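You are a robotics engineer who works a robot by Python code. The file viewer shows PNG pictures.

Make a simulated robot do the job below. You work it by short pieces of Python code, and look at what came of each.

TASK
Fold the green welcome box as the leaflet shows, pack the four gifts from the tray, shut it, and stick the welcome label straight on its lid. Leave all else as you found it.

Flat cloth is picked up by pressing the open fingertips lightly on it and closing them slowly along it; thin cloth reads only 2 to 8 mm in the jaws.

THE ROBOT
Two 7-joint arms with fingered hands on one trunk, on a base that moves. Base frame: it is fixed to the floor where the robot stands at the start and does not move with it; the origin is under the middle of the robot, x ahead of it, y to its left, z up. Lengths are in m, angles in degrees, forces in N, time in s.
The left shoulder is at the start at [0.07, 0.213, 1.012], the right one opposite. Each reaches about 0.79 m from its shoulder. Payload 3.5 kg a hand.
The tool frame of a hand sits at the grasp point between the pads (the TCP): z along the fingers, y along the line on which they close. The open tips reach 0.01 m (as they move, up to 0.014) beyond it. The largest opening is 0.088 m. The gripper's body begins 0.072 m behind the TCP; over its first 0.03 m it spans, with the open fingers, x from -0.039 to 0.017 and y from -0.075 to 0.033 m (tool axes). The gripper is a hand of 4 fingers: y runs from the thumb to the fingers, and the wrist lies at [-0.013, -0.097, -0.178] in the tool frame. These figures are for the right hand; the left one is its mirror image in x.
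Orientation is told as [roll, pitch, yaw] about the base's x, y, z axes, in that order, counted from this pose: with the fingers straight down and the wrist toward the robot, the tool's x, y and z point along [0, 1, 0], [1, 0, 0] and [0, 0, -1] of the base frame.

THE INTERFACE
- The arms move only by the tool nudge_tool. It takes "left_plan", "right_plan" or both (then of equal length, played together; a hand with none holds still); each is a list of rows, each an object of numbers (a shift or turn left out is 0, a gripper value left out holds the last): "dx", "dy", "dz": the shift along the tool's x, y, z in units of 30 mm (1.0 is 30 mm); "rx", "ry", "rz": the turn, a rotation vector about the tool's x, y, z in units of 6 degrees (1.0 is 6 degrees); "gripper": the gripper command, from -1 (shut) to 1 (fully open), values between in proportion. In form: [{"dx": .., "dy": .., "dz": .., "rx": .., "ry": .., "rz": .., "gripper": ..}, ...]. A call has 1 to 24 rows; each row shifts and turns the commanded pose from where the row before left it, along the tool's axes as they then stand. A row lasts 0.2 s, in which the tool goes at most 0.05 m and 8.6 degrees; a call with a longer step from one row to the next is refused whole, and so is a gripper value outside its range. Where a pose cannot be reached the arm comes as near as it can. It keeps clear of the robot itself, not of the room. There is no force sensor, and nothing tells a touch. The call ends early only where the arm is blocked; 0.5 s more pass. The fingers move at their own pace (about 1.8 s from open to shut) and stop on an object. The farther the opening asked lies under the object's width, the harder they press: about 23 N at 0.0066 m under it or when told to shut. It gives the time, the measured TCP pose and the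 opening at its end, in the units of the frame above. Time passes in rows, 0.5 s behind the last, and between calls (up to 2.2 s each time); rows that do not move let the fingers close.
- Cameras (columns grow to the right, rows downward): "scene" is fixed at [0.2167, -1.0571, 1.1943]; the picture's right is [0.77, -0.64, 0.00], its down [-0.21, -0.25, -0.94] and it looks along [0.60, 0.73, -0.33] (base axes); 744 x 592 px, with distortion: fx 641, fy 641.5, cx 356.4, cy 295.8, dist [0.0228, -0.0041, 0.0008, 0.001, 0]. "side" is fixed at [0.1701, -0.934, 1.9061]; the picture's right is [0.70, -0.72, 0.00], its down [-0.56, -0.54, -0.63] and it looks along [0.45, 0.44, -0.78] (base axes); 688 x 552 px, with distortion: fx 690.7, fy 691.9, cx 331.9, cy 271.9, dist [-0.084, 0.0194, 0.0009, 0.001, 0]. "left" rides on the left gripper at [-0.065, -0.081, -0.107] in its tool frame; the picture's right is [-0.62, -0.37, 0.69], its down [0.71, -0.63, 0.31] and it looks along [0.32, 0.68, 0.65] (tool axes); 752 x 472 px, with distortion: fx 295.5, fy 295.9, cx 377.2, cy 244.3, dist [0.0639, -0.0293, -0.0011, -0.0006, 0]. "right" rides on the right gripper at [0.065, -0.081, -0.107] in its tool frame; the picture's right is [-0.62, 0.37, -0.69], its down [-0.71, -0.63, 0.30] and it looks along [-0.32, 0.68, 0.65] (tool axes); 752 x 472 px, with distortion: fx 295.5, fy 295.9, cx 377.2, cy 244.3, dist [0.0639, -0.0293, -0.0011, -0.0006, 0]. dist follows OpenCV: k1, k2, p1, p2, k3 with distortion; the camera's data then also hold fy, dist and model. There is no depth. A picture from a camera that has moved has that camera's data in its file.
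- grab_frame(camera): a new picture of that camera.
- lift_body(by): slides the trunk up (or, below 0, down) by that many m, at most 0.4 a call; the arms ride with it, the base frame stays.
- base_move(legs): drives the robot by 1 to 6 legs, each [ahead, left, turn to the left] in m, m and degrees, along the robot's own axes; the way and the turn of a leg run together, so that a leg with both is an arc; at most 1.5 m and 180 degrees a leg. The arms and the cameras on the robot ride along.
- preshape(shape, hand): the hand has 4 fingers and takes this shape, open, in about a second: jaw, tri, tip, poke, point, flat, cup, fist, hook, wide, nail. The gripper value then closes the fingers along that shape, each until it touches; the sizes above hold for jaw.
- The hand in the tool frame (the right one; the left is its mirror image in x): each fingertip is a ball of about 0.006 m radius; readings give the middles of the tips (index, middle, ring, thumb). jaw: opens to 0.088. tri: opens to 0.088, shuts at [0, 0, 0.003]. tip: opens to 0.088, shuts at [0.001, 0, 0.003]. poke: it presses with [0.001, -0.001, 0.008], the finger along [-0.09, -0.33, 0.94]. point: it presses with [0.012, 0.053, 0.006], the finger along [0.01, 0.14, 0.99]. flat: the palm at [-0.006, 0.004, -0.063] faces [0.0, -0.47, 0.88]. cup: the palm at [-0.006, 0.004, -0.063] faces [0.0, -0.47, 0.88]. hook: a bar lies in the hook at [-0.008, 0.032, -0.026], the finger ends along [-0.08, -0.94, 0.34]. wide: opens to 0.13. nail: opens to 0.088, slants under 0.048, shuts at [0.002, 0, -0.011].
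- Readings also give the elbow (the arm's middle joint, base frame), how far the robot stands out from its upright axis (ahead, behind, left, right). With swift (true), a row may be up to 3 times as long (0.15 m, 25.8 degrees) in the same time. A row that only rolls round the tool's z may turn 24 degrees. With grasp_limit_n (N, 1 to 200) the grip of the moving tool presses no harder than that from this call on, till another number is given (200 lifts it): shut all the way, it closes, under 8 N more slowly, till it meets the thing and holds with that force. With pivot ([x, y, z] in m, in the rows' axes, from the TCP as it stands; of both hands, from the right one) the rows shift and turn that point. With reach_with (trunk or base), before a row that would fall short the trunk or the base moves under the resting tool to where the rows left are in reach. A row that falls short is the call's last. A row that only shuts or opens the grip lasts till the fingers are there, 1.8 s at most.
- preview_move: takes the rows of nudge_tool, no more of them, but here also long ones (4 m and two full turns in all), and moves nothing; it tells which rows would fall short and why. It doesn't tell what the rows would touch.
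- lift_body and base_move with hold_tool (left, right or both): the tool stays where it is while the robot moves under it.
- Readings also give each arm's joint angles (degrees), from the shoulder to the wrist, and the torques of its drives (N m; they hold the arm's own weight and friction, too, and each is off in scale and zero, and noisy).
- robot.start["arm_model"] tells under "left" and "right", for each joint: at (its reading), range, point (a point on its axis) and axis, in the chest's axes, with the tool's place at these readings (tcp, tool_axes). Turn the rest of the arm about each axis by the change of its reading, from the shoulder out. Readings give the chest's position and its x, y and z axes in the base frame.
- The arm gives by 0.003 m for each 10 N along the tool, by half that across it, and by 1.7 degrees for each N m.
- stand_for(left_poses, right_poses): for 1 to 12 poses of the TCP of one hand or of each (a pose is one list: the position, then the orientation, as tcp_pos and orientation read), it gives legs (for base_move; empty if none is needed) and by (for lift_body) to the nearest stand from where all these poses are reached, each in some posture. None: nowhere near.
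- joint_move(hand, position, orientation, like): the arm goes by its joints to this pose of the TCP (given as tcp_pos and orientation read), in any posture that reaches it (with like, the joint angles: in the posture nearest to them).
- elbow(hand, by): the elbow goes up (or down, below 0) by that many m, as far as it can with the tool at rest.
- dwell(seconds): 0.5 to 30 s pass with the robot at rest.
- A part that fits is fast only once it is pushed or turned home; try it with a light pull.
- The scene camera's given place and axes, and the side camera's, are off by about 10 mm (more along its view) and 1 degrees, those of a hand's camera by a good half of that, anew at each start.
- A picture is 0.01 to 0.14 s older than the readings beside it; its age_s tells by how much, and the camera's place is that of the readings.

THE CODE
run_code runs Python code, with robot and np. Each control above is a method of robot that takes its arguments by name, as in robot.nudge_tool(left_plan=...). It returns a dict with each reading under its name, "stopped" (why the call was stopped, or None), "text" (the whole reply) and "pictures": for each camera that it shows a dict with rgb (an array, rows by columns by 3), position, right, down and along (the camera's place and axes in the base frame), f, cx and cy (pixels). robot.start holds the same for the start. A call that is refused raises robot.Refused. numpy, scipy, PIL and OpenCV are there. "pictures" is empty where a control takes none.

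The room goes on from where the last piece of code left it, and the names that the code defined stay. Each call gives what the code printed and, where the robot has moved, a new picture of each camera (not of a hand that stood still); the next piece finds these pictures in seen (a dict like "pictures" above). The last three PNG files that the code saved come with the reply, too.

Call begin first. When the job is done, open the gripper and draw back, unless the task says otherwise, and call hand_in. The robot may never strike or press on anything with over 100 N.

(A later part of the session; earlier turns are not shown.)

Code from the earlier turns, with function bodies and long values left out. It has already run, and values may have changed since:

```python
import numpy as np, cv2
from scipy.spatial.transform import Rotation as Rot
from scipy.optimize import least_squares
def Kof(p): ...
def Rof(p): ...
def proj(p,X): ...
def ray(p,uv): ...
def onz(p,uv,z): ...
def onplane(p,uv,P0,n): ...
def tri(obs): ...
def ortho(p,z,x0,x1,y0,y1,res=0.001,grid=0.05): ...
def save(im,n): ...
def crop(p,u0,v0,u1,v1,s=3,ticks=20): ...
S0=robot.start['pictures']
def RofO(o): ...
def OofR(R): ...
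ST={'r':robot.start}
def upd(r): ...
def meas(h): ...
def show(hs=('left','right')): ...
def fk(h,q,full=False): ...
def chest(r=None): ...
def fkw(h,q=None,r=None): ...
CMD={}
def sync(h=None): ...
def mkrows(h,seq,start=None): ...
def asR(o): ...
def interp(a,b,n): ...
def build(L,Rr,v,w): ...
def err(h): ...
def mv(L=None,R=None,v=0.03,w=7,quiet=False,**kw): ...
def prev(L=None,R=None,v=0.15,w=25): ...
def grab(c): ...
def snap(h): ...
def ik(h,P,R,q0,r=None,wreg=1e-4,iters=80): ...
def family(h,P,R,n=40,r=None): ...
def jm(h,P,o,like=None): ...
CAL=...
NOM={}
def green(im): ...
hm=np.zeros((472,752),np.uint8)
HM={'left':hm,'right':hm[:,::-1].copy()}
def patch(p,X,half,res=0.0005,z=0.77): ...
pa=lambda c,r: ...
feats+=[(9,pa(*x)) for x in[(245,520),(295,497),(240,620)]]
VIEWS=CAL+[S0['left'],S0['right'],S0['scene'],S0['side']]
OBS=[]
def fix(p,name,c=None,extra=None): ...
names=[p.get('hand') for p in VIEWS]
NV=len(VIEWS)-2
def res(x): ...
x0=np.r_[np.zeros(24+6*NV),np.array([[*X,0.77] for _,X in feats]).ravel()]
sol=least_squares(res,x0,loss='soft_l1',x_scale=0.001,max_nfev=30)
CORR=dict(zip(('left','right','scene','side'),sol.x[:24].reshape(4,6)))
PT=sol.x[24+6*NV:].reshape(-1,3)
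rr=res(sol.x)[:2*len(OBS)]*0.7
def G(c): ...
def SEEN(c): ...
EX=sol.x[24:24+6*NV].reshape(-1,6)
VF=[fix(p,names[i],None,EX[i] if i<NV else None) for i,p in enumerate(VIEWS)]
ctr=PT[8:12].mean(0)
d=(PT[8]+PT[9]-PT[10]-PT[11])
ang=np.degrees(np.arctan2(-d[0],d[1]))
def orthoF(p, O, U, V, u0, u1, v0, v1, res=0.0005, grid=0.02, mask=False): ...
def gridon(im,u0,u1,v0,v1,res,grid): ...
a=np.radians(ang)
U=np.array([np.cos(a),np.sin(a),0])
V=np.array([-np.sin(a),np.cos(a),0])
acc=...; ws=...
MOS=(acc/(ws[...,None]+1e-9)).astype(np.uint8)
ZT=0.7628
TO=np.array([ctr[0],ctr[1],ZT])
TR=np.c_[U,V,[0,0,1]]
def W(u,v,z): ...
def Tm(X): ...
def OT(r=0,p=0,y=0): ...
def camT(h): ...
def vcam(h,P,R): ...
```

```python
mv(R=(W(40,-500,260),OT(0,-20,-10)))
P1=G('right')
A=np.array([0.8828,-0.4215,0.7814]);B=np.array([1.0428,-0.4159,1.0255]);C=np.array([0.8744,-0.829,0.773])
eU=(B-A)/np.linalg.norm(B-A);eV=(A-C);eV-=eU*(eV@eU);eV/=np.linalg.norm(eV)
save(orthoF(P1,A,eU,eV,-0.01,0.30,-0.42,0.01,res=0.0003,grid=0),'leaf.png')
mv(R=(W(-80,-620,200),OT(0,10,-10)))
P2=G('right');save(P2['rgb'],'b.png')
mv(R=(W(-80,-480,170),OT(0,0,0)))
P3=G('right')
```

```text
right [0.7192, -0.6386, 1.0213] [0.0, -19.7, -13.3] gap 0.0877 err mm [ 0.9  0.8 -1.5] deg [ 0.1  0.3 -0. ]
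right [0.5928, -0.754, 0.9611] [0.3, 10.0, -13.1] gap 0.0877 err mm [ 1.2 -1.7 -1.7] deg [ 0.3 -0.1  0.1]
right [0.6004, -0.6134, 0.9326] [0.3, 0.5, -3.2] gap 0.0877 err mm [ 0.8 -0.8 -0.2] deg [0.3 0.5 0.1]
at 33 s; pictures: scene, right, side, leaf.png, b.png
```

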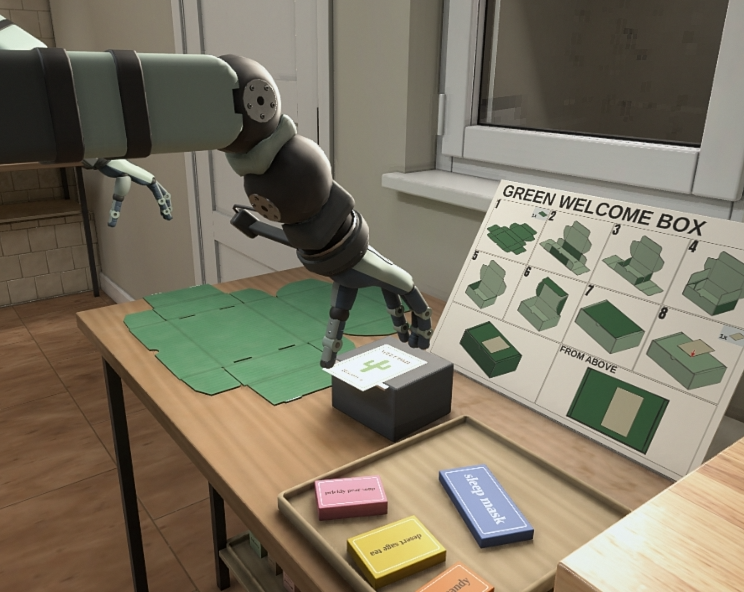

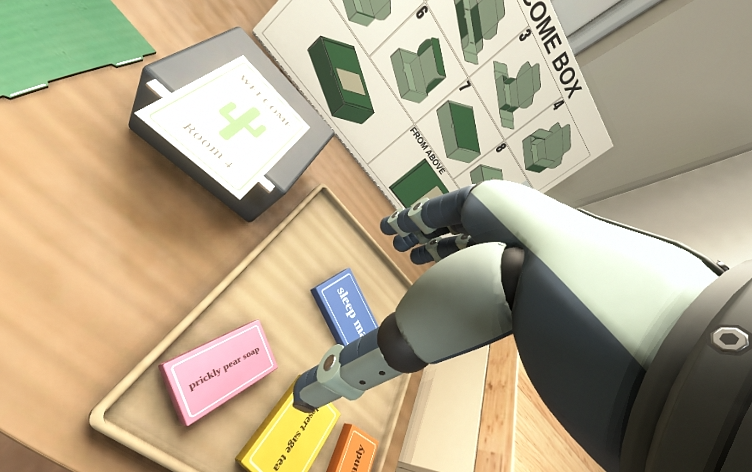

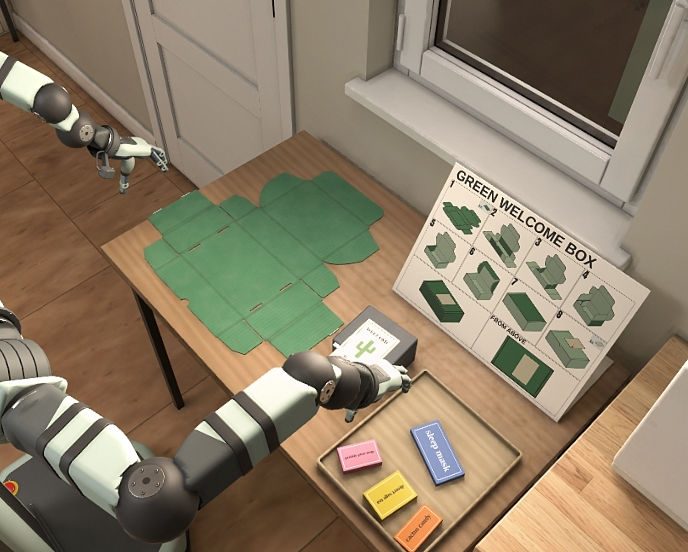

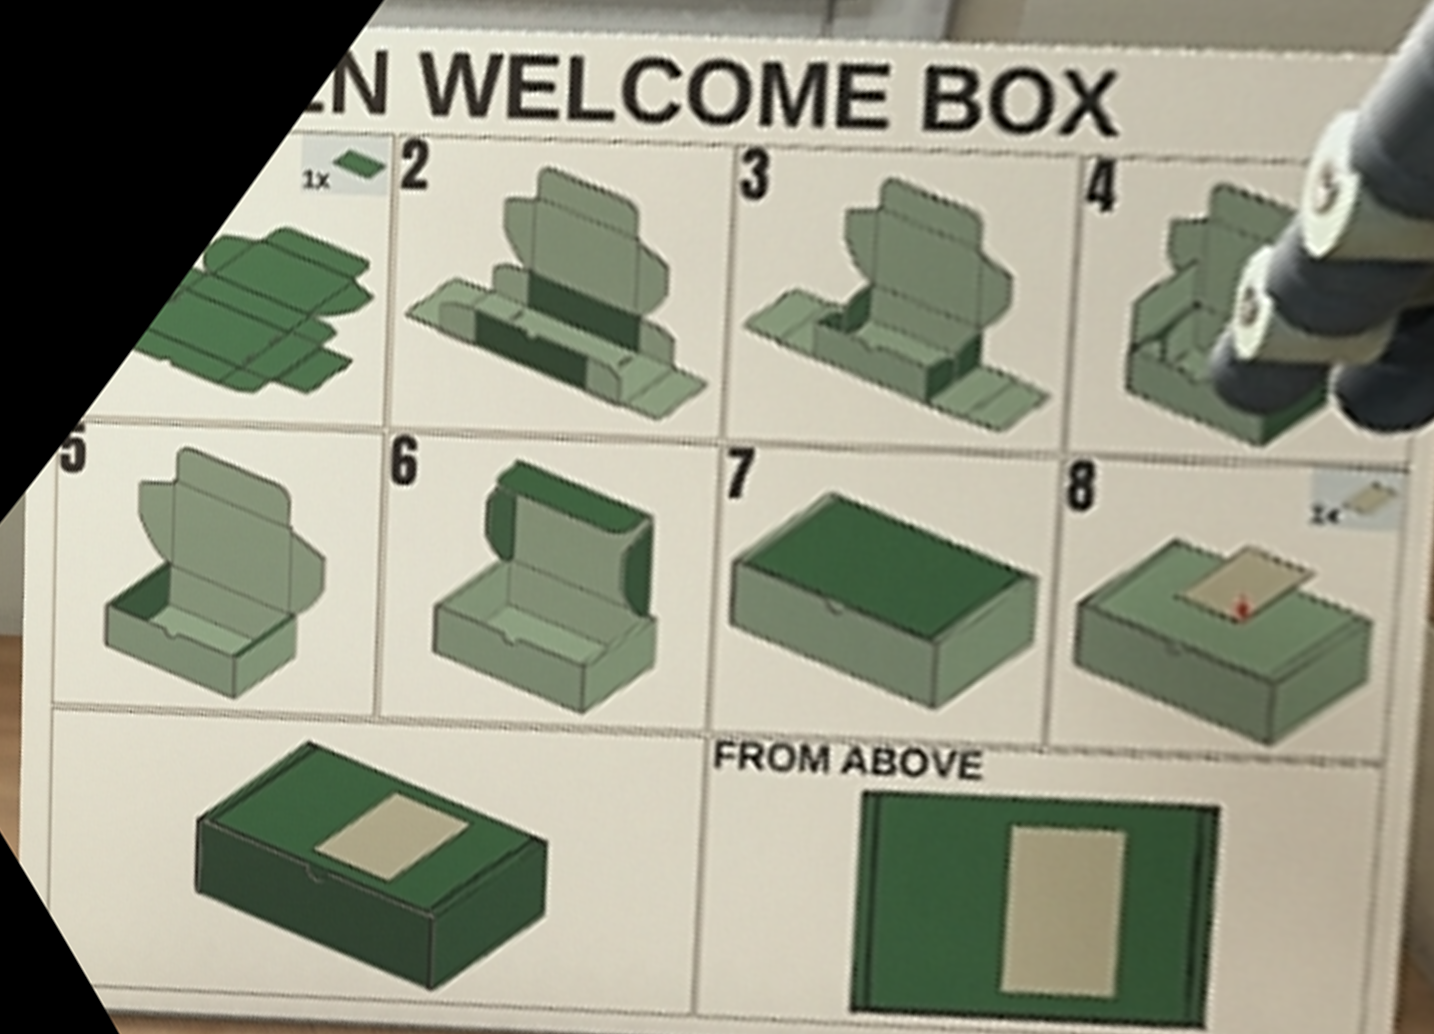

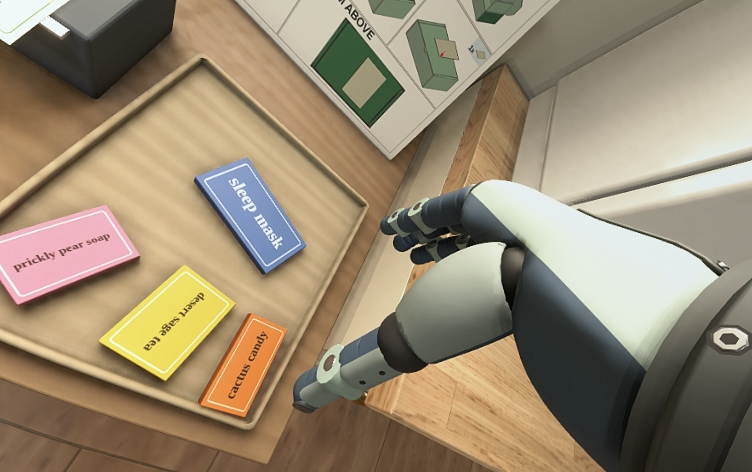

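```python
mv(R=[(W(-80,-480,220),None),(W(-90,-330,220),OT(0,0,0))])
def shape(h,s):
    r=upd(robot.preshape(shape=s,hand=h));return r
def grip(h,g,n=1,**kw):
    return upd(robot.nudge_tool(**{h+'_plan':[{'gripper':float(g)}]*n},**kw))
tiles=[];SH={}
c0=proj(VF[-2],W(-110,-330,270))[0].astype(int);print(c0)
for s,g in[('jaw',1),('jaw',-1),('point',1),('poke',1),('nail',1),('nail',0),('nail',-0.6),('nail',-1),('flat',1),('hook',1),('tip',-1),('fist',1)]:
    if ST['r']['right_shape']!=s or g==1: shape('right',s)
    if g!=1: grip('right',g)
    r=ST['r'];print(s,g,r['right_finger_gap'],r['right_fingertips'],r['right_tcp_pos']);SH[(s,g)]=np.array(r['right_fingertips'])
    p=G('scene');im=cv2.resize(p['rgb'][c0[1]-95:c0[1]+95,c0[0]-95:c0[0]+95],None,fx=2,fy=2,interpolation=cv2.INTER_CUBIC)
    cv2.putText(im,f'{s} {g}',(5,20),0,0.7,(255,255,0),2);tiles.append(im)
shape('right','jaw')
save(np.vstack([np.hstack(tiles[i:i+4]) for i in range(0,12,4)]),'shapes.png');show()
```

```text
right [0.5991, -0.4641, 0.9818] [0.0, 0.1, -3.3] gap 0.0877 err mm [ 0.8 -1.9 -1. ] deg [ 0.   0.1 -0. ]
[262 225]
jaw 1 0.0877 [[0.0043, 0.0486, 0.0016], [-0.0093, 0.0499, 0.0029], [-0.0238, 0.0503, -0.0003], [0.0001, -0.0504, 0.001]] [0.5993, -0.4644, 0.9819]
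jaw -1 0.0 [[0.0042, 0.0008, 0.0029], [-0.0092, 0.0019, 0.0035], [-0.0223, 0.0031, -0.0002], [0.0002, -0.0074, 0.0033]] [0.5992, -0.4644, 0.9819]
point 1 0.0 [[0.0118, 0.0548, -0.0005], [-0.0084, -0.0056, -0.0459], [-0.0214, -0.0089, -0.0481], [0.0152, 0.0286, -0.0237]] [0.5992, -0.4644, 0.9819]
poke 1 0.0 [[0.0014, 0.0042, 0.0034], [-0.0071, -0.0028, -0.0361], [-0.0215, -0.0063, -0.0407], [0.0102, 0.001, -0.0324]] [0.5992, -0.4643, 0.9819]
nail 1 0.0756 [[-0.0002, 0.0458, 0.0031], [-0.0074, -0.0028, -0.0395], [-0.0213, -0.0059, -0.0455], [0.0003, -0.0466, 0.0015]] [0.5992, -0.4644, 0.9819]
nail 0 0.044 [[0.0005, 0.028, -0.0109], [-0.0074, -0.0028, -0.0395], [-0.0213, -0.0059, -0.0455], [0.0017, -0.0286, -0.0121]] [0.5992, -0.4644, 0.9819]
nail -0.6 0.019 [[0.0023, 0.0151, -0.011], [-0.0069, -0.0026, -0.0386], [-0.0213, -0.0059, -0.0455], [0.0031, -0.0156, -0.0129]] [0.5992, -0.4644, 0.9819]
nail -1 0.0 [[0.0034, 0.0036, -0.011], [-0.0071, -0.0026, -0.0402], [-0.0204, -0.0058, -0.0468], [0.0019, -0.0059, -0.0119]] [0.5992, -0.4644, 0.9819]
flat 1 0.0806 [[0.0088, 0.0789, -0.0178], [-0.0088, 0.0869, -0.0127], [-0.027, 0.0743, -0.0121], [0.0367, 0.0453, -0.0376]] [0.5993, -0.4644, 0.9818]
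hook 1 0.0401 [[0.0068, 0.03, -0.0132], [-0.009, 0.0339, -0.0069], [-0.0246, 0.0283, -0.0135], [0.0388, 0.0433, -0.036]] [0.5992, -0.4644, 0.9819]
tip -1 0.0001 [[0.0005, 0.0037, 0.0026], [-0.0088, -0.0031, -0.04], [-0.0214, -0.0063, -0.0464], [0.0005, -0.0067, 0.0033]] [0.5992, -0.4644, 0.9819]
fist 1 0.0001 [[0.0052, -0.0043, -0.0479], [-0.0078, -0.0063, -0.0436], [-0.0214, -0.0088, -0.05], [0.0183, 0.0165, -0.017]] [0.5992, -0.4644, 0.982]
left [0.6403, 0.0636, 0.9306] [0.2, 0.1, -3.2] gap 0.0876 jaw q [133.5, 36.7, 40.7, 121.1, 46.9, 17.0, -14.8] elb [0.4149, 0.2572, 1.2849]
right [0.5993, -0.4644, 0.9818] [0.0, 0.1, -3.3] gap 0.0794 jaw q [141.8, 67.7, 47.0, 116.2, 61.1, 7.5, -45.3] elb [0.2724, -0.5891, 1.2206]
t 57.6 stopped None base [0.1234, -0.1051, -3.0] chest [0.1306, -0.105, 1.1305]
at 58 s; pictures: scene, right, side, shapes.png
```

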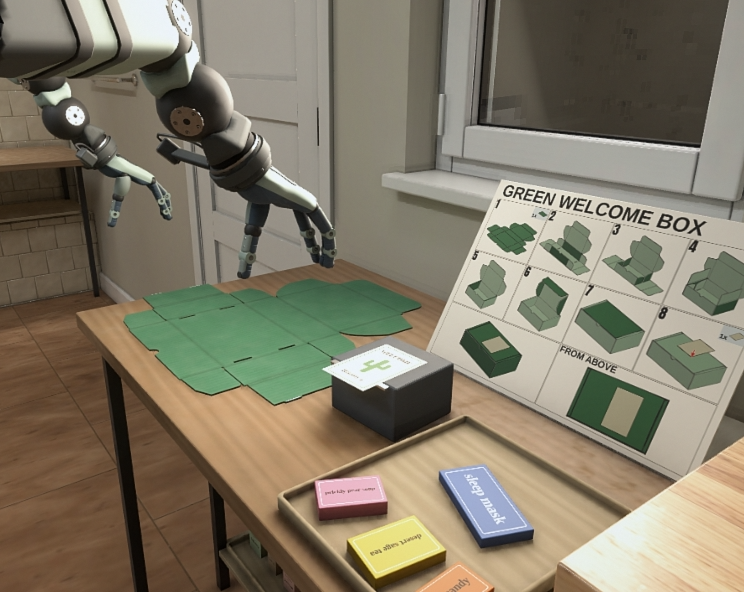

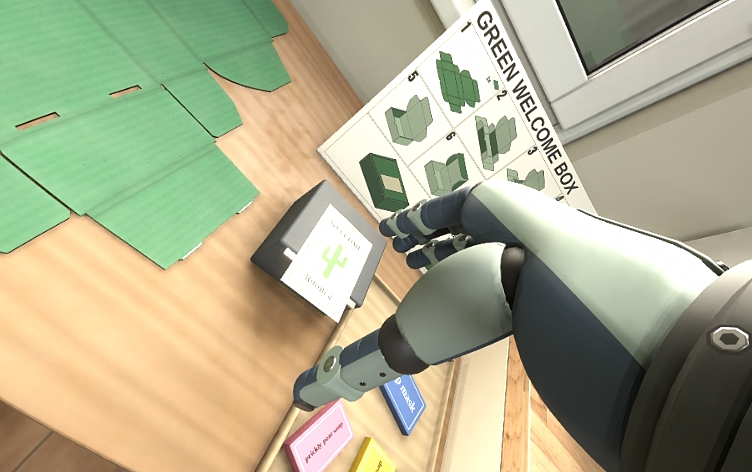

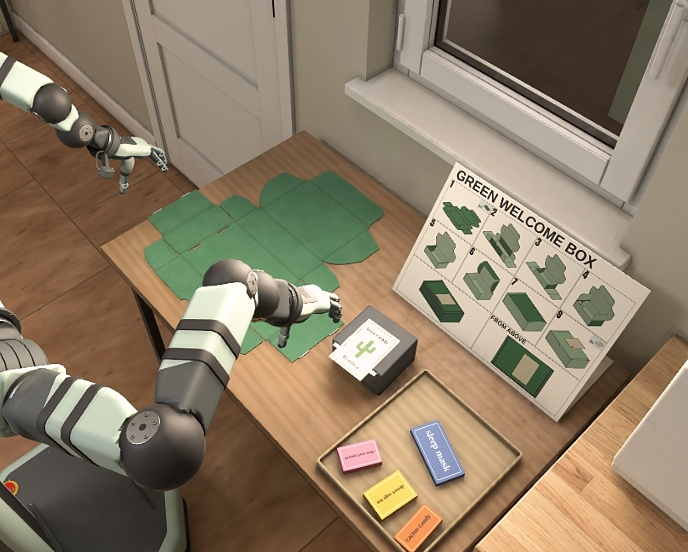

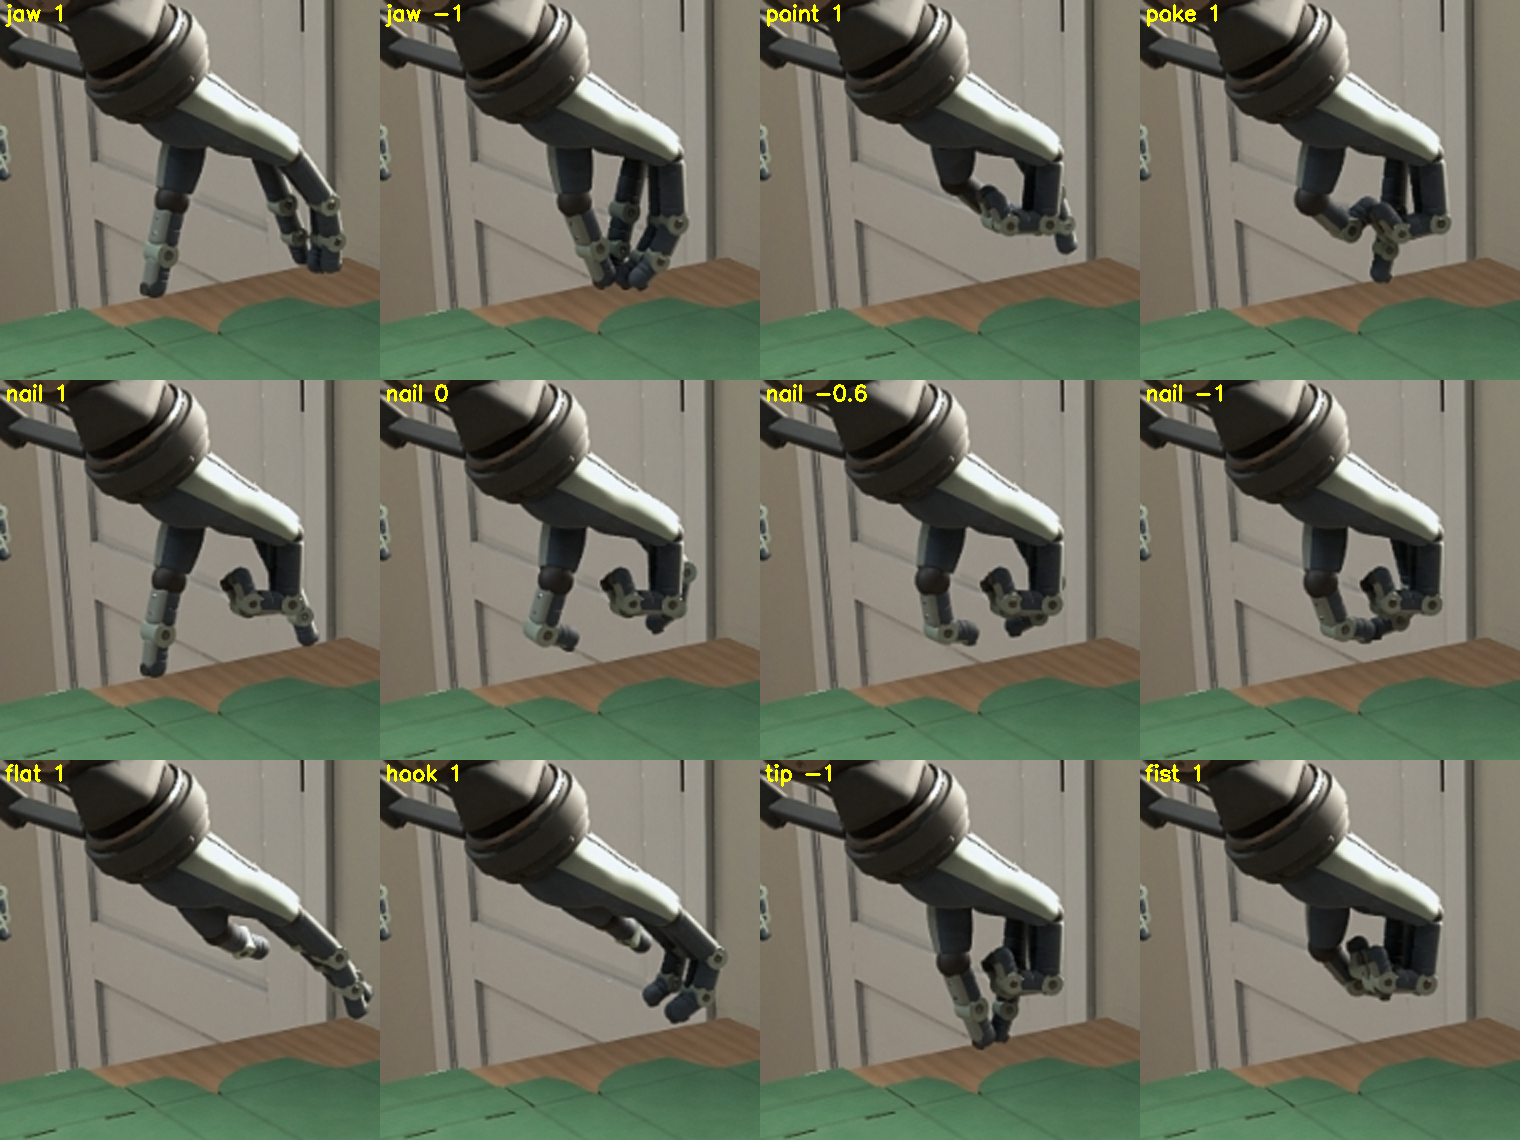

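```python
Pp=np.array([0.60,-0.52,1.0]);dv=(Pp+[0,0,0.05]-VF[-2]['position']);dv/=np.linalg.norm(dv)
xt=dv;yt=np.cross([0,0,-1.],xt);yt/=np.linalg.norm(yt);zt=np.cross(xt,yt);Rv=np.c_[xt,yt,zt];print(OofR(Rv),prev(R=(Pp,Rv))['text'].split('\n')[0])
mv(R=(Pp,Rv))
tiles=[];PROF={}
for s,g in[('jaw',1),('jaw',-0.5),('point',1),('nail',0),('flat',1),('wide',1)]:
    if ST['r']['right_shape']!=s: shape('right',s)
    grip('right',g)
    r=ST['r'];print(s,g,r['right_finger_gap'],r['right_fingertips']);SH[(s,g)]=np.array(r['right_fingertips'])
    p=G('scene');P,R=meas('right');PROF[(s,g)]=(p,P,R)
    im=orthoF(p,P,-R[:,2],-R[:,1],-0.02,0.2,-0.10,0.14,res=0.0005,grid=0.02)
    for f in r['right_fingertips']: cv2.circle(im,(int((0.14+f[1])/0.0005),int((0.2+f[2])/0.0005)),12,(0,255,255),1)
    cv2.putText(im,f'{s} {g}',(305,40),0,0.7,(255,255,0),2);tiles.append(im[:440,:480])
shape('right','jaw')
save(np.vstack([np.hstack(tiles[i:i+3]) for i in range(0,6,3)]),'shapes.png')
```

```text
[-13.1298   0.     -35.4885] every row is in reach
right [0.5995, -0.5209, 0.9995] [-13.0, 0.1, -35.5] gap 0.0877 err mm [-0.5 -0.9 -0.5] deg [ 0.2  0.  -0. ]
jaw 1 0.0877 [[0.0052, 0.0492, 0.0022], [-0.0095, 0.0499, 0.0028], [-0.0233, 0.0501, 0.0], [0.0005, -0.0493, 0.0009]]
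jaw -0.5 0.0215 [[0.005, 0.0171, 0.0034], [-0.0095, 0.0171, 0.0031], [-0.0221, 0.0184, 0.0002], [-0.0004, -0.0183, 0.0018]]
point 1 0.0805 [[0.0109, 0.0537, -0.0005], [-0.008, -0.0061, -0.0494], [-0.0211, -0.0091, -0.0517], [0.0152, 0.0264, -0.0229]]
nail 0 0.0432 [[-0.0004, 0.0269, -0.0111], [-0.0075, -0.0031, -0.0395], [-0.0215, -0.0059, -0.0454], [0.0003, -0.0272, -0.0111]]
flat 1 0.0806 [[0.0102, 0.0804, -0.0213], [-0.0091, 0.0883, -0.0178], [-0.0273, 0.0821, -0.0206], [0.0357, 0.0478, -0.04]]
wide 1 0.1298 [[0.0045, 0.0702, -0.0122], [-0.0087, 0.071, -0.0108], [-0.023, 0.0708, -0.0134], [0.0003, -0.0715, -0.0128]]
at 71 s; pictures: scene, right, side, shapes.png
```

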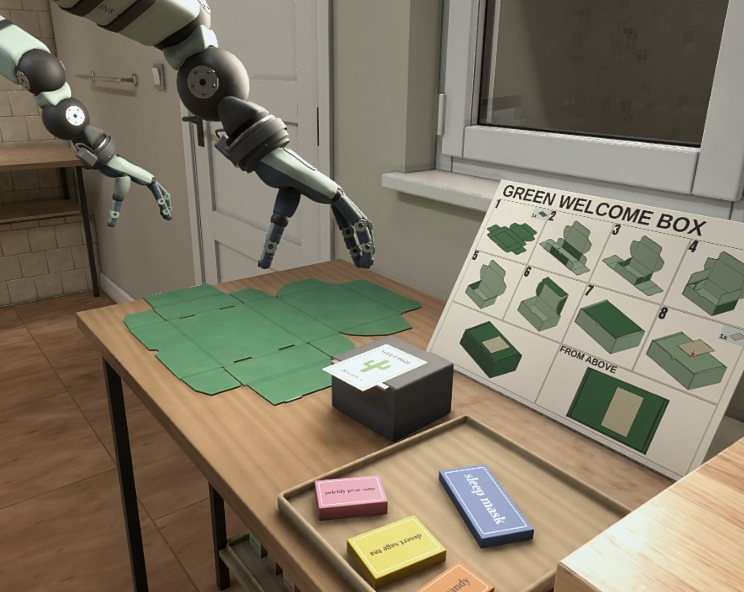

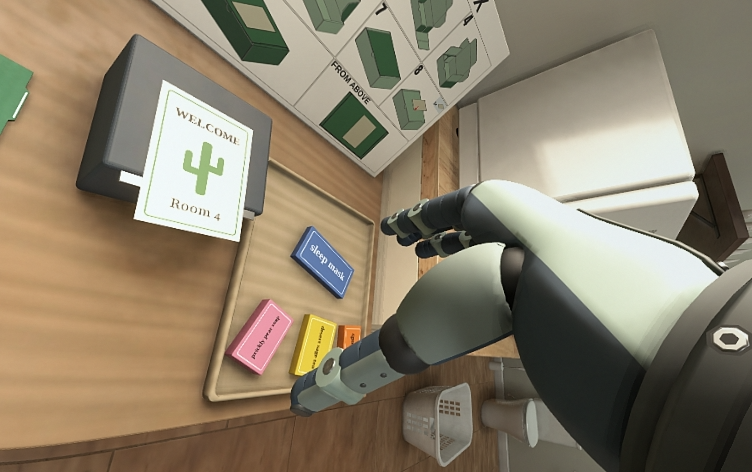

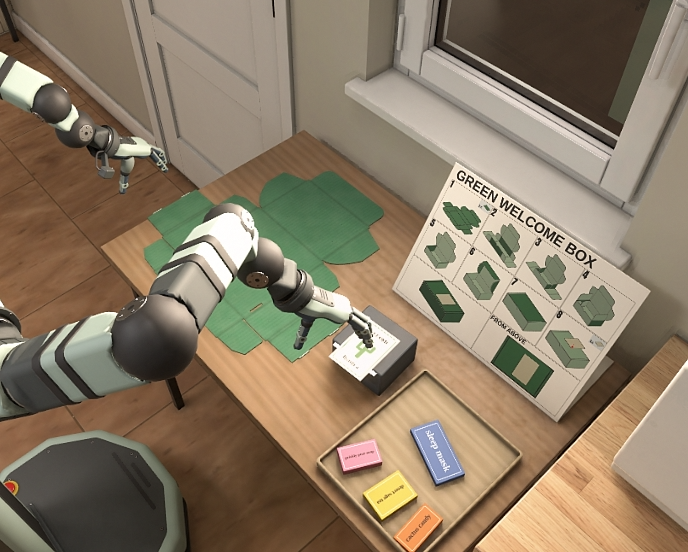

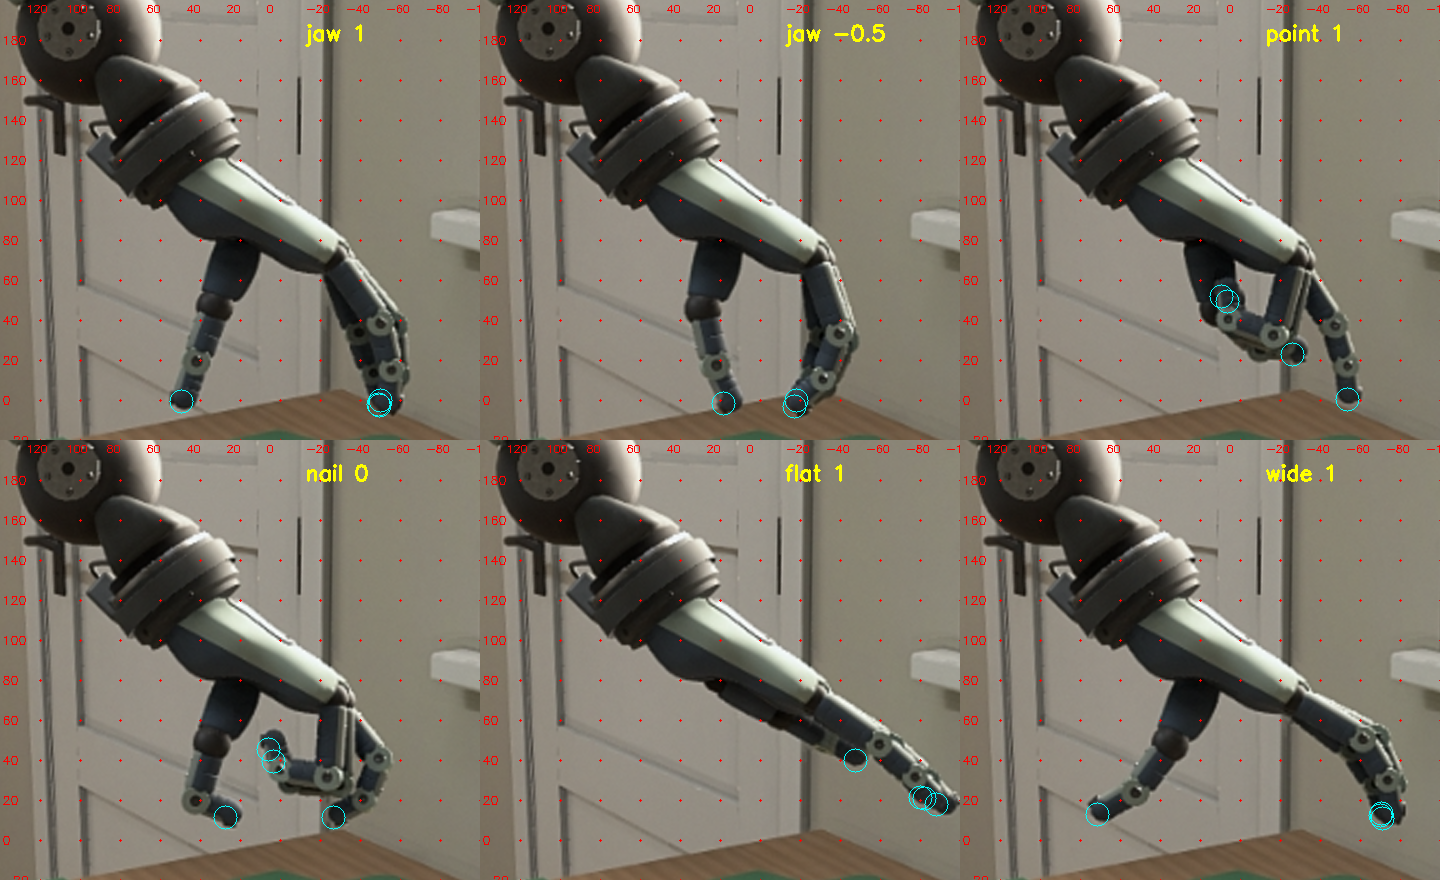

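```python
def mir(P): return [(u,-v) for u,v in P]
PAN={}
def addp(n,par,hp,out,poly): PAN[n]=dict(par=par,hp=None if hp is None else np.array([*hp,0.]),out=None if out is None else np.array([*out,0.]),poly=np.array([[*q,0.] for q in poly]))
addp('base',None,None,None,[(-74.5,-115.5),(-74.5,115.5),(74.5,115.5),(74.5,-115.5)])
addp('F','base',(-74.5,0),(-1,0),[(-74.5,-112.5),(-143,-112.5),(-143,-11),(-135,-8),(-132.5,0),(-135,8),(-143,11),(-143,112.5),(-74.5,112.5)])
addp('B','base',(74.5,0),(1,0),[(74.5,-112.5),(143,-112.5),(143,112.5),(74.5,112.5)])
addp('lid','B',(143,0),(1,0),[(143,-105),(288.5,-105),(288.5,105),(143,105)])
addp('tuck','lid',(288.5,0),(1,0),[(288.5,-100),(333,-100),(346,-94.5),(351.5,-82),(351.5,82),(346,94.5),(333,100),(288.5,100)])
for s,k in((1,'L'),(-1,'R')):
    m=(lambda P:P) if s>0 else mir
    ear=[(77.5,112.5),(77.5,178),(81,182),(125.5,182),(138,158),(141,112.5)]
    addp('eF'+k,'F',(0,s*112.5),(0,s),m([(-u,v) for u,v in ear]))
    addp('eB'+k,'B',(0,s*112.5),(0,s),m(ear))
    addp('S'+k,'base',(0,s*115.5),(0,s),m([(-76,115.5),(-76,185),(76,185),(76,115.5)]))
    addp('T'+k,'S'+k,(0,s*185),(0,s),m([(-72,185),(-72,191.5),(72,191.5),(72,185)]))
    addp('I'+k,'T'+k,(0,s*191.5),(0,s),m([(-71.5,191.5),(-69,258),(-52,258),(-50,261),(-28,261),(-26,258),(26,258),(28,261),(50,261),(52,258),(69,258),(71.5,191.5)]))
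    addp('W'+k,'lid',(0,s*105),(0,s),m([(146,105),(147.5,114),(155,127),(170,141),(207,163.5),(261.5,163.5),(281,105)]))
BX=dict(u=0.,v=0.,yaw=0.,z=1.,**{k:0. for k in PAN if k!='base'})
def boxT(b=None):
    b=b or BX;T={};B=np.eye(4);B[:3,:3]=Rot.from_euler('xyz',[b.get('roll',0),b.get('pitch',0),b['yaw']],degrees=True).as_matrix();B[:3,3]=[b['u'],b['v'],b['z']];T['base']=B
    for n,p in PAN.items():
        if n=='base':continue
        R=Rot.from_rotvec(np.cross(p['out'],[0,0,1])*np.radians(b[n])).as_matrix();M=np.eye(4);M[:3,:3]=R;M[:3,3]=p['hp']-R@p['hp'];T[n]=T[p['par']]@M
    return T
def ap(T,P): return np.array(P,float)@T[:3,:3].T+T[:3,3]
def Wm(P): return TO+np.array(P,float)@TR.T/1000
def pp(n,u,v,z=0,b=None): return ap(boxT(b)[n],[u,v,z])     # panel point -> table frame (mm)
def Bp(u,v,z):  # box frame (z above table) -> table frame
    c,s=np.cos(np.radians(BX['yaw'])),np.sin(np.radians(BX['yaw']));return np.array([BX['u']+c*u-s*v,BX['v']+s*u+c*v,z])
def OB(r=0,p=0,y=0): return OT(r,p,y+BX['yaw'])
SLOTS=[[(a*24,s*107),(a*55,s*107),(a*55,s*112),(a*24,s*112)] for a in(1,-1) for s in(1,-1)]
def dense(P,step=4):
    o=[]
    for a,b in zip(P,np.roll(P,-1,0)):
        n=max(1,int(np.linalg.norm(b-a)/step));o+=[a+(b-a)*k/n for k in range(n)]
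    return np.array(o)
def overlay(p,b=None,box=None,s=2,only=None,col=(255,0,255),ticks=20,pts=None):
    T=boxT(b);H,Wd=p['rgb'].shape[:2]
    L=[proj(p,Wm(ap(T[n],dense(PAN[n]['poly'])))) for n in PAN if only is None or n in only]
    if only is None or 'base' in only: L+=[proj(p,Wm(ap(T['base'],dense(np.c_[np.array(q,float),np.ones(4)])))) for q in SLOTS]
    if box is None:
        A=np.vstack(L);A=A[A[:,0]>-5000];box=(int(max(0,A[:,0].min()-25)),int(max(0,A[:,1].min()-25)),int(min(Wd,A[:,0].max()+25)),int(min(H,A[:,1].max()+25)))
    im=crop(p,*box,s=s,ticks=ticks)
    for uv in L:
        for q in uv:
            if q[0]>-5000: cv2.circle(im,(int(round((q[0]-box[0]+.5)*s-.5)),int(round((q[1]-box[1]+.5)*s-.5))),1,col,-1)
    if pts is not None:
        for q in proj(p,Wm(pts)): cv2.circle(im,(int(round((q[0]-box[0]+.5)*s-.5)),int(round((q[1]-box[1]+.5)*s-.5))),4,(0,255,255),1)
    return im
# hand model, mm, right hand
def handpts(h,sh,g=1):
    C=[]  # (a,b,ra,rb,name)
    def ch(P,r,n):
        for a,b,ra,rb in zip(P[:-1],P[1:],r[:-1],r[1:]): C.append((np.array(a,float),np.array(b,float),ra,rb,n))
    for x in(6,-9,-24): ch([(x-3,-36,-103),(x,28,-71)],[17,9],'palm')
    ch([(-13,-51,-120),(-13,-63,-136)],[36,38],'flange');ch([(-13,-97,-183),(-13,-97,-184)],[44,44],'wrist');ch([(25,-70,-125),(65,-84,-112)],[12,20],'cam')
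    t=(g+1)/2
    def L(a,b): return tuple(np.array(a)*(1-t)+np.array(b)*t)
    curl=[(30,-70),(24,-32),(1,-33),(-5,-45)]
    if sh in('jaw','tri','tip'):
        f=[(30,-70),L((29,-33),(50,-38)),L((18,-10),(54,-15)),L((6,3),(50,2))];F=[f,f if sh!='tip' else curl,f if sh=='jaw' else curl]
        th=[(0,-22,-75),L((0,-23,-45),(0,-33,-47)),L((0,-15,-16),(0,-41,-18)),L((0,-7,3),(0,-50,1))]
    elif sh=='wide':
        f=[(30,-70),L((29,-33),(62,-52)),L((18,-10),(73,-30)),L((6,3),(71,-12))];F=[f]*3
        th=[(0,-22,-75),L((0,-23,-45),(0,-35,-47)),L((0,-15,-16),(0,-52,-24)),L((0,-7,3),(0,-71,-13))]
    elif sh=='point':
        F=[[(30,-70),(48,-38),(53,-17),(54,0)],curl,curl];th=[(0,-22,-75),(10,-10,-46),(14,9,-27),(15,27,-23)]
    elif sh=='flat':
        F=[[(30,-70),(58,-48),(72,-33),(80,-21)],[(30,-70),(62,-48),(78,-32),(88,-18)],[(30,-70),(58,-48),(74,-33),(82,-21)]];th=[(5,-22,-80),(20,5,-62),(30,30,-49),(36,47,-40)]
    elif sh=='nail':
        F=[[(30,-70),(47,-42),(44,-20),(27,-11)],curl,curl];th=[(0,-22,-75),(0,-33,-47),(0,-43,-19),(0,-27,-11)]
    xs={'point':(11,-9,-22),'flat':(10,-9,-27)}.get(sh,(5,-9,-23))
    for x0,x1,f,n in zip((6,-9,-24),xs,F,('index','middle','ring')):
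        ch([(x0+(x1-x0)*k/3,*q) for k,q in enumerate(f)],[8,8,7.5,6],n)
    ch(th,[13,9.5,7.5,6],'thumb')
    P=[];Rr=[];N=[]
    for a,b,ra,rb,n in C:
        k=max(2,int(np.linalg.norm(b-a)/4)+1)
        for s in np.linspace(0,1,k): P.append(a+(b-a)*s);Rr.append(ra+(rb-ra)*s);N.append(n)
    P=np.array(P)
    if h=='left':P[:,0]*=-1
    return P,np.array(Rr),np.array(N)
def handT(h,P,R,sh,g=1):
    Q,r,n=handpts(h,sh,g);return Tm(np.array(P)+Q@asR(R).T/1000),r,n
def d2poly(Q,poly):
    a=poly[:,:2];b=np.roll(a,-1,0);q=Q[:,None,:2];ab=b-a;t=np.clip(((q-a)*ab).sum(-1)/(ab*ab).sum(-1),0,1);d=np.linalg.norm(q-a-t[...,None]*ab,axis=-1).min(1)
    cr=((a[:,1]>q[...,1])!=(b[:,1]>q[...,1]))&(q[...,0]<ab[:,0]*(q[...,1]-a[:,1])/(ab[:,1]+1e-12)+a[:,0]);d[cr.sum(1)%2==1]=0
    return np.hypot(d,Q[:,2])
OBST={'table':([-194.5,-760,-25],[380,254.5,0]),'disp':([-20,-425,0],[105,-300,75]),'label':([-38,-405,70],[85,-320,79]),'leaflet':([190,-690,0],[380,-258,280])}
def clear(h,P,R,sh,g=1,b=None,thr=12):
    Q,r,n=handT(h,P,R,sh,g);T=boxT(b);o={}
    for k,p in PAN.items():
        d=d2poly(ap(np.linalg.inv(T[k]),Q),p['poly'])-r-1;i=d.argmin()
        if d[i]<thr:o[k]=(round(float(d[i]),1),str(n[i]))
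    for k,(lo,hi) in OBST.items():
        d=np.linalg.norm(np.maximum(0,np.maximum(np.array(lo)-Q,Q-np.array(hi))),axis=1)-r;i=d.argmin()
        if d[i]<thr:o[k]=(round(float(d[i]),1),str(n[i]))
    return o
def hh(a,b):
    A,ra,na=handT('left',*a);B,rb,nb=handT('right',*b);d=np.linalg.norm(A[:,None]-B[None],axis=-1)-ra[:,None]-rb[None];i,j=np.unravel_index(d.argmin(),d.shape);return round(float(d[i,j]),1),str(na[i]),str(nb[j])
def at(pt,R,tip):  # TCP pose that puts tool point tip(mm) at table-frame pt(mm)
    R=asR(R);return (Wm(pt)-R@np.array(tip,float)/1000,R)
CMD['left']=(CMD['left'][0]+np.array([1.5,-1.2,-1.5])/1000,CMD['left'][1])
save(overlay(VF[8],s=2),'a.png');save(overlay(VF[-2],s=3),'b.png')
p,P,R=PROF[('jaw',1)];im=crop(p,160,20,420,290,s=3);Q,r,n=handT('right',P,R,'jaw',1)
for q,X,rr_ in zip(proj(p,Wm(Q)),Wm(Q),r): cv2.circle(im,(int((q[0]-160+.5)*3),int((q[1]-20+.5)*3)),int(3*rr_/1000*641/np.linalg.norm(X-p['position'])),(0,255,255),1)
save(im,'c.png')
```

```text
at 71 s; pictures: a.png, b.png, c.png
```

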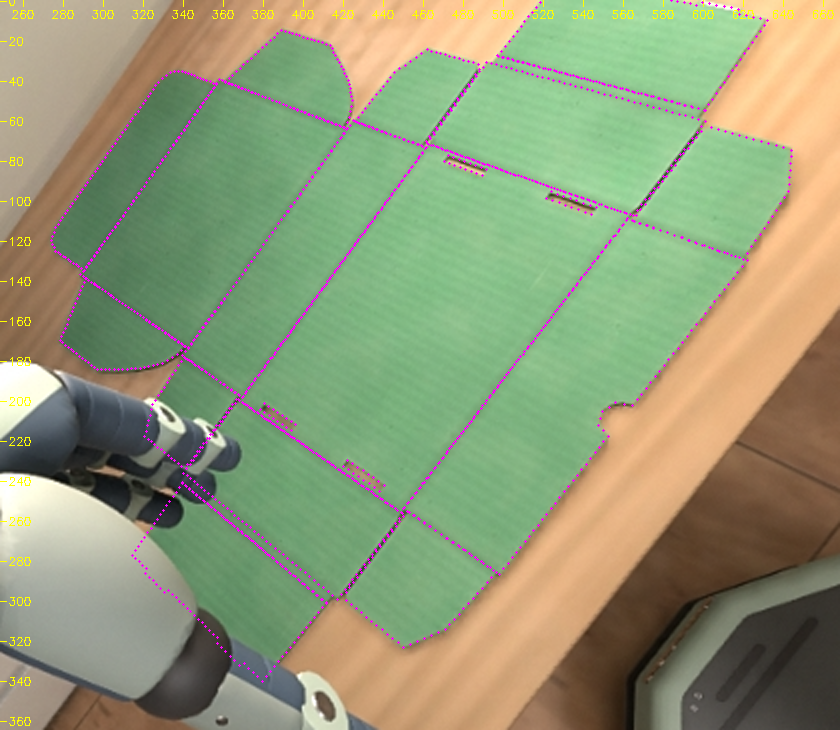

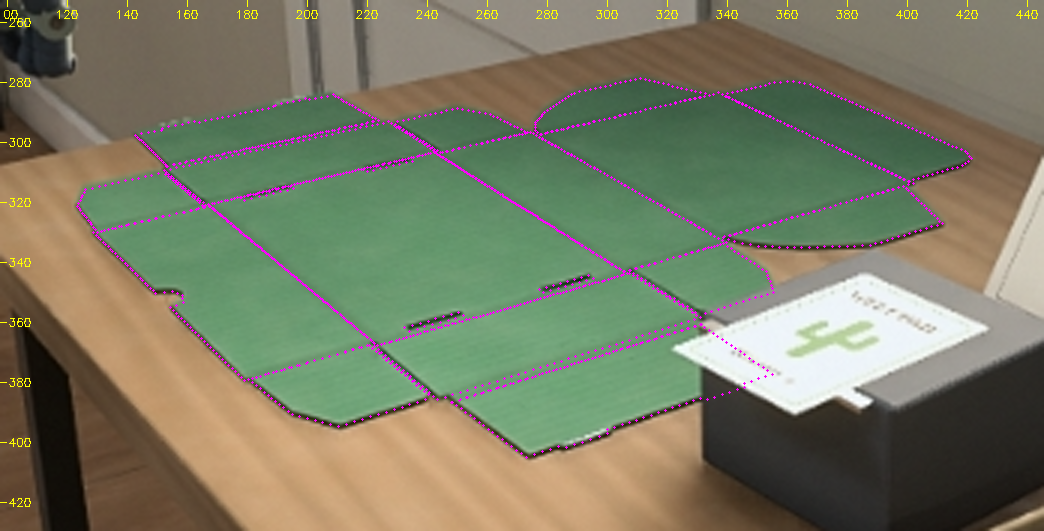

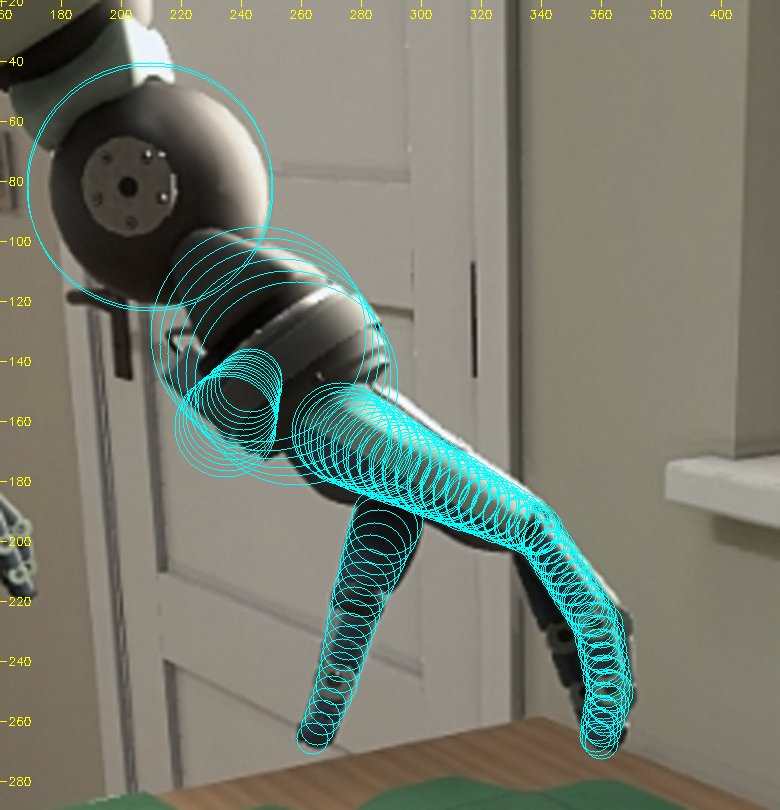

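```python
def ft(h): return np.array(ST['r'][h+'_fingertips'])*1000
def tipsT(h,cmd=False):
    P,R=CMD[h] if cmd else meas(h);return Tm(P+ft(h)@R.T/1000)
def tq(h): return np.array(ST['r'][h+'_joint torques'])
def force(h,tq0):
    P,R,pts,axs=fkw(h);J=np.cross(axs,P-pts);w=np.array([.3,.3,.5,.5,1,1,1])
    return TR.T@np.linalg.lstsq(J*w[:,None],-(tq(h)-tq0)*w,rcond=None)[0]
mv(R=(W(30,-60,120),OT(0,0,45)),L=(W(-120,300,170),OT(0,0,-20)))
grip('right',1)
mv(R=(W(40,0,25),OT(0,0,45)));show()
f0=ft('right');t0=tq('right');print(f0)
for z in[16,13,12,11,10,9,8,7]:
    mv(R=(W(40,0,z),None),v=0.004,quiet=True)
    print(z,np.round(Tm(meas('right')[0]),1),np.round(ft('right')-f0,1).tolist(),np.round(force('right',t0),1))
```

```text
left [0.6025, 0.1685, 0.9329] [-0.2, 0.2, -23.3] gap 0.0876 err mm [-1.9  0.   0.1] deg [-0.1  0.3 -0. ]
right [0.734, -0.199, 0.8839] [0.1, 0.1, 41.6] gap 0.0823 err mm [0.5 0.5 1.1] deg [ 0.   0.1 -0.1]
right [0.7469, -0.1395, 0.7887] [0.1, 0.1, 41.6] gap 0.0823 err mm [-0.   0.7  0.9] deg [ 0.   0.1 -0.1]
left [0.6022, 0.1682, 0.9332] [-0.2, 0.2, -23.3] gap 0.0876 jaw q [148.8, 69.3, 28.7, 122.8, 43.5, 4.0, -62.9] elb [0.3077, 0.369, 1.2127]
right [0.7469, -0.1395, 0.7887] [0.1, 0.1, 41.6] gap 0.0823 jaw q [95.8, 6.1, 45.1, 63.1, 15.7, -8.5, -61.3] elb [0.486, -0.3473, 1.1378]
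t 75.9 stopped None base [0.1234, -0.1051, -3.0] chest [0.1315, -0.1026, 1.1275]
[[  5.1  48.1   3. ]
 [ -8.1  50.3   3.6]
 [-22.3  50.3   0.4]
 [  0.1 -50.1   1.2]]
16 [40.3  0.6 16. ] [[0.0, 0.0, 0.0], [0.0, 0.0, 0.0], [0.0, 0.0, 0.0], [0.0, 0.0, 0.0]] [-0.6 -0.5  1. ]
13 [39.7 -0.4 12.7] [[0.0, 0.0, 0.0], [0.0, 0.0, 0.0], [0.0, 0.0, 0.0], [0.0, 0.0, 0.0]] [-0.8 -0.8  1.6]
12 [39.4 -0.7 11.5] [[0.0, 0.0, 0.0], [0.0, 0.0, 0.0], [0.0, 0.0, 0.0], [0.0, 0.0, 0.0]] [-1.1 -0.8  1.6]
11 [39.9 -1.5 10.9] [[0.0, 0.0, 0.0], [0.0, 0.0, 0.0], [0.0, 0.0, 0.0], [0.0, 0.0, 0.0]] [-1.2 -0.4  1.5]
10 [40.2 -0.6 10.3] [[0.0, 0.0, 0.0], [0.0, 0.0, 0.0], [0.0, 0.0, 0.0], [0.0, 0.0, 0.0]] [-0.9 -1.1  2.1]
9 [40.2 -0.6  9.4] [[0.0, 0.0, 0.0], [0.0, 0.0, 0.0], [0.0, 0.0, 0.0], [0.0, 0.0, 0.0]] [ 0.4 -0.3  2.4]
8 [38.5 -1.1  8.8] [[0.0, 0.0, 0.0], [-2.3, 0.8, -0.9], [0.0, 0.0, 0.0], [0.0, 0.0, 0.0]] [ 0.6 -0.2  4.7]
7 [38.9  0.5  9. ] [[0.0, 0.0, 0.0], [-0.6, -0.4, 0.0], [0.0, 0.0, 0.0], [0.0, 0.0, 0.0]] [ 0.1 -0.7  6.7]
at 81 s; pictures: scene, right, left, side
```

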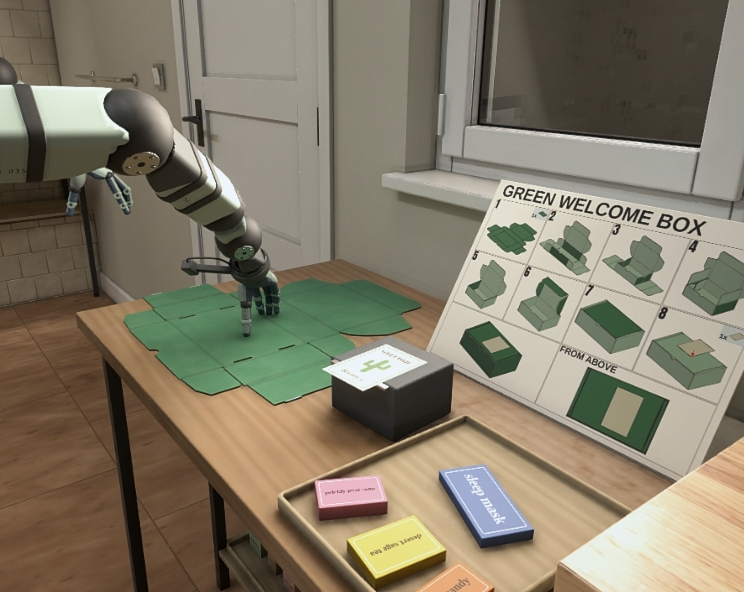

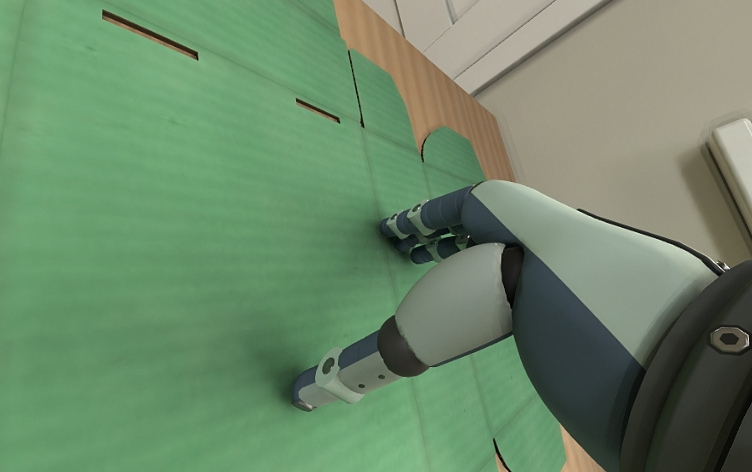

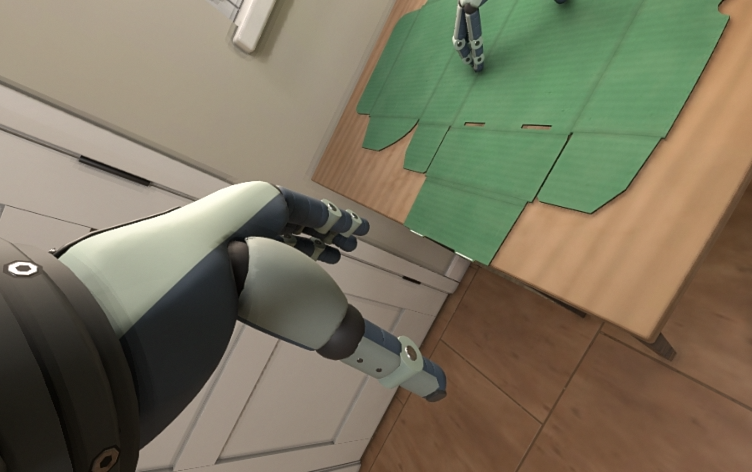

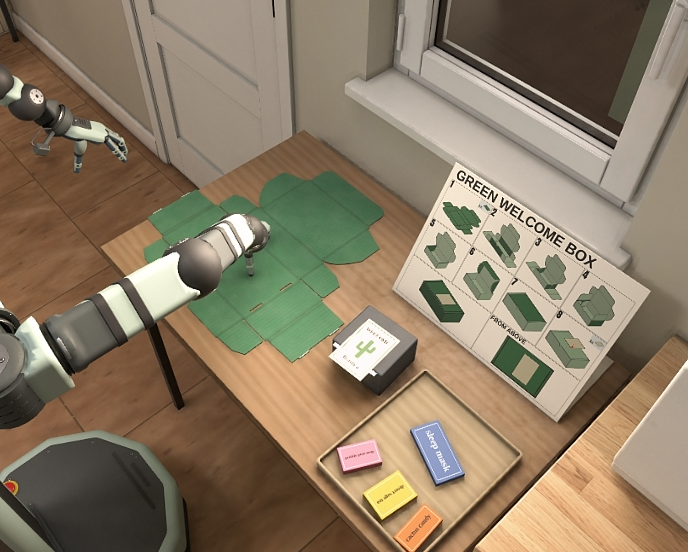

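```python
mv(R=(W(40,0,6),None),v=0.004);print(force('right',t0))
mv(R=(W(10,30,6),None),v=0.006);print(force('right',t0))
BX.update(u=-30,v=30)
save(overlay(G('left'),s=2),'a.png');save(overlay(G('scene'),s=3),'b.png')
```

```text
right [0.7464, -0.1397, 0.7716] [-0.1, -0.7, 41.5] gap 0.0821 err mm [-0.5  0.5  2.8] deg [ 0.4 -0.6 -0.2]
[-0.5091 -0.2993  8.3736]
right [0.7186, -0.1107, 0.7719] [-0.3, -0.7, 41.2] gap 0.0821 err mm [-0.1 -2.2  3.1] deg [ 0.2 -0.7 -0.5]
[ 2.3499 -2.1911  7.8426]
at 83 s; pictures: scene, right, side, a.png, b.png
```

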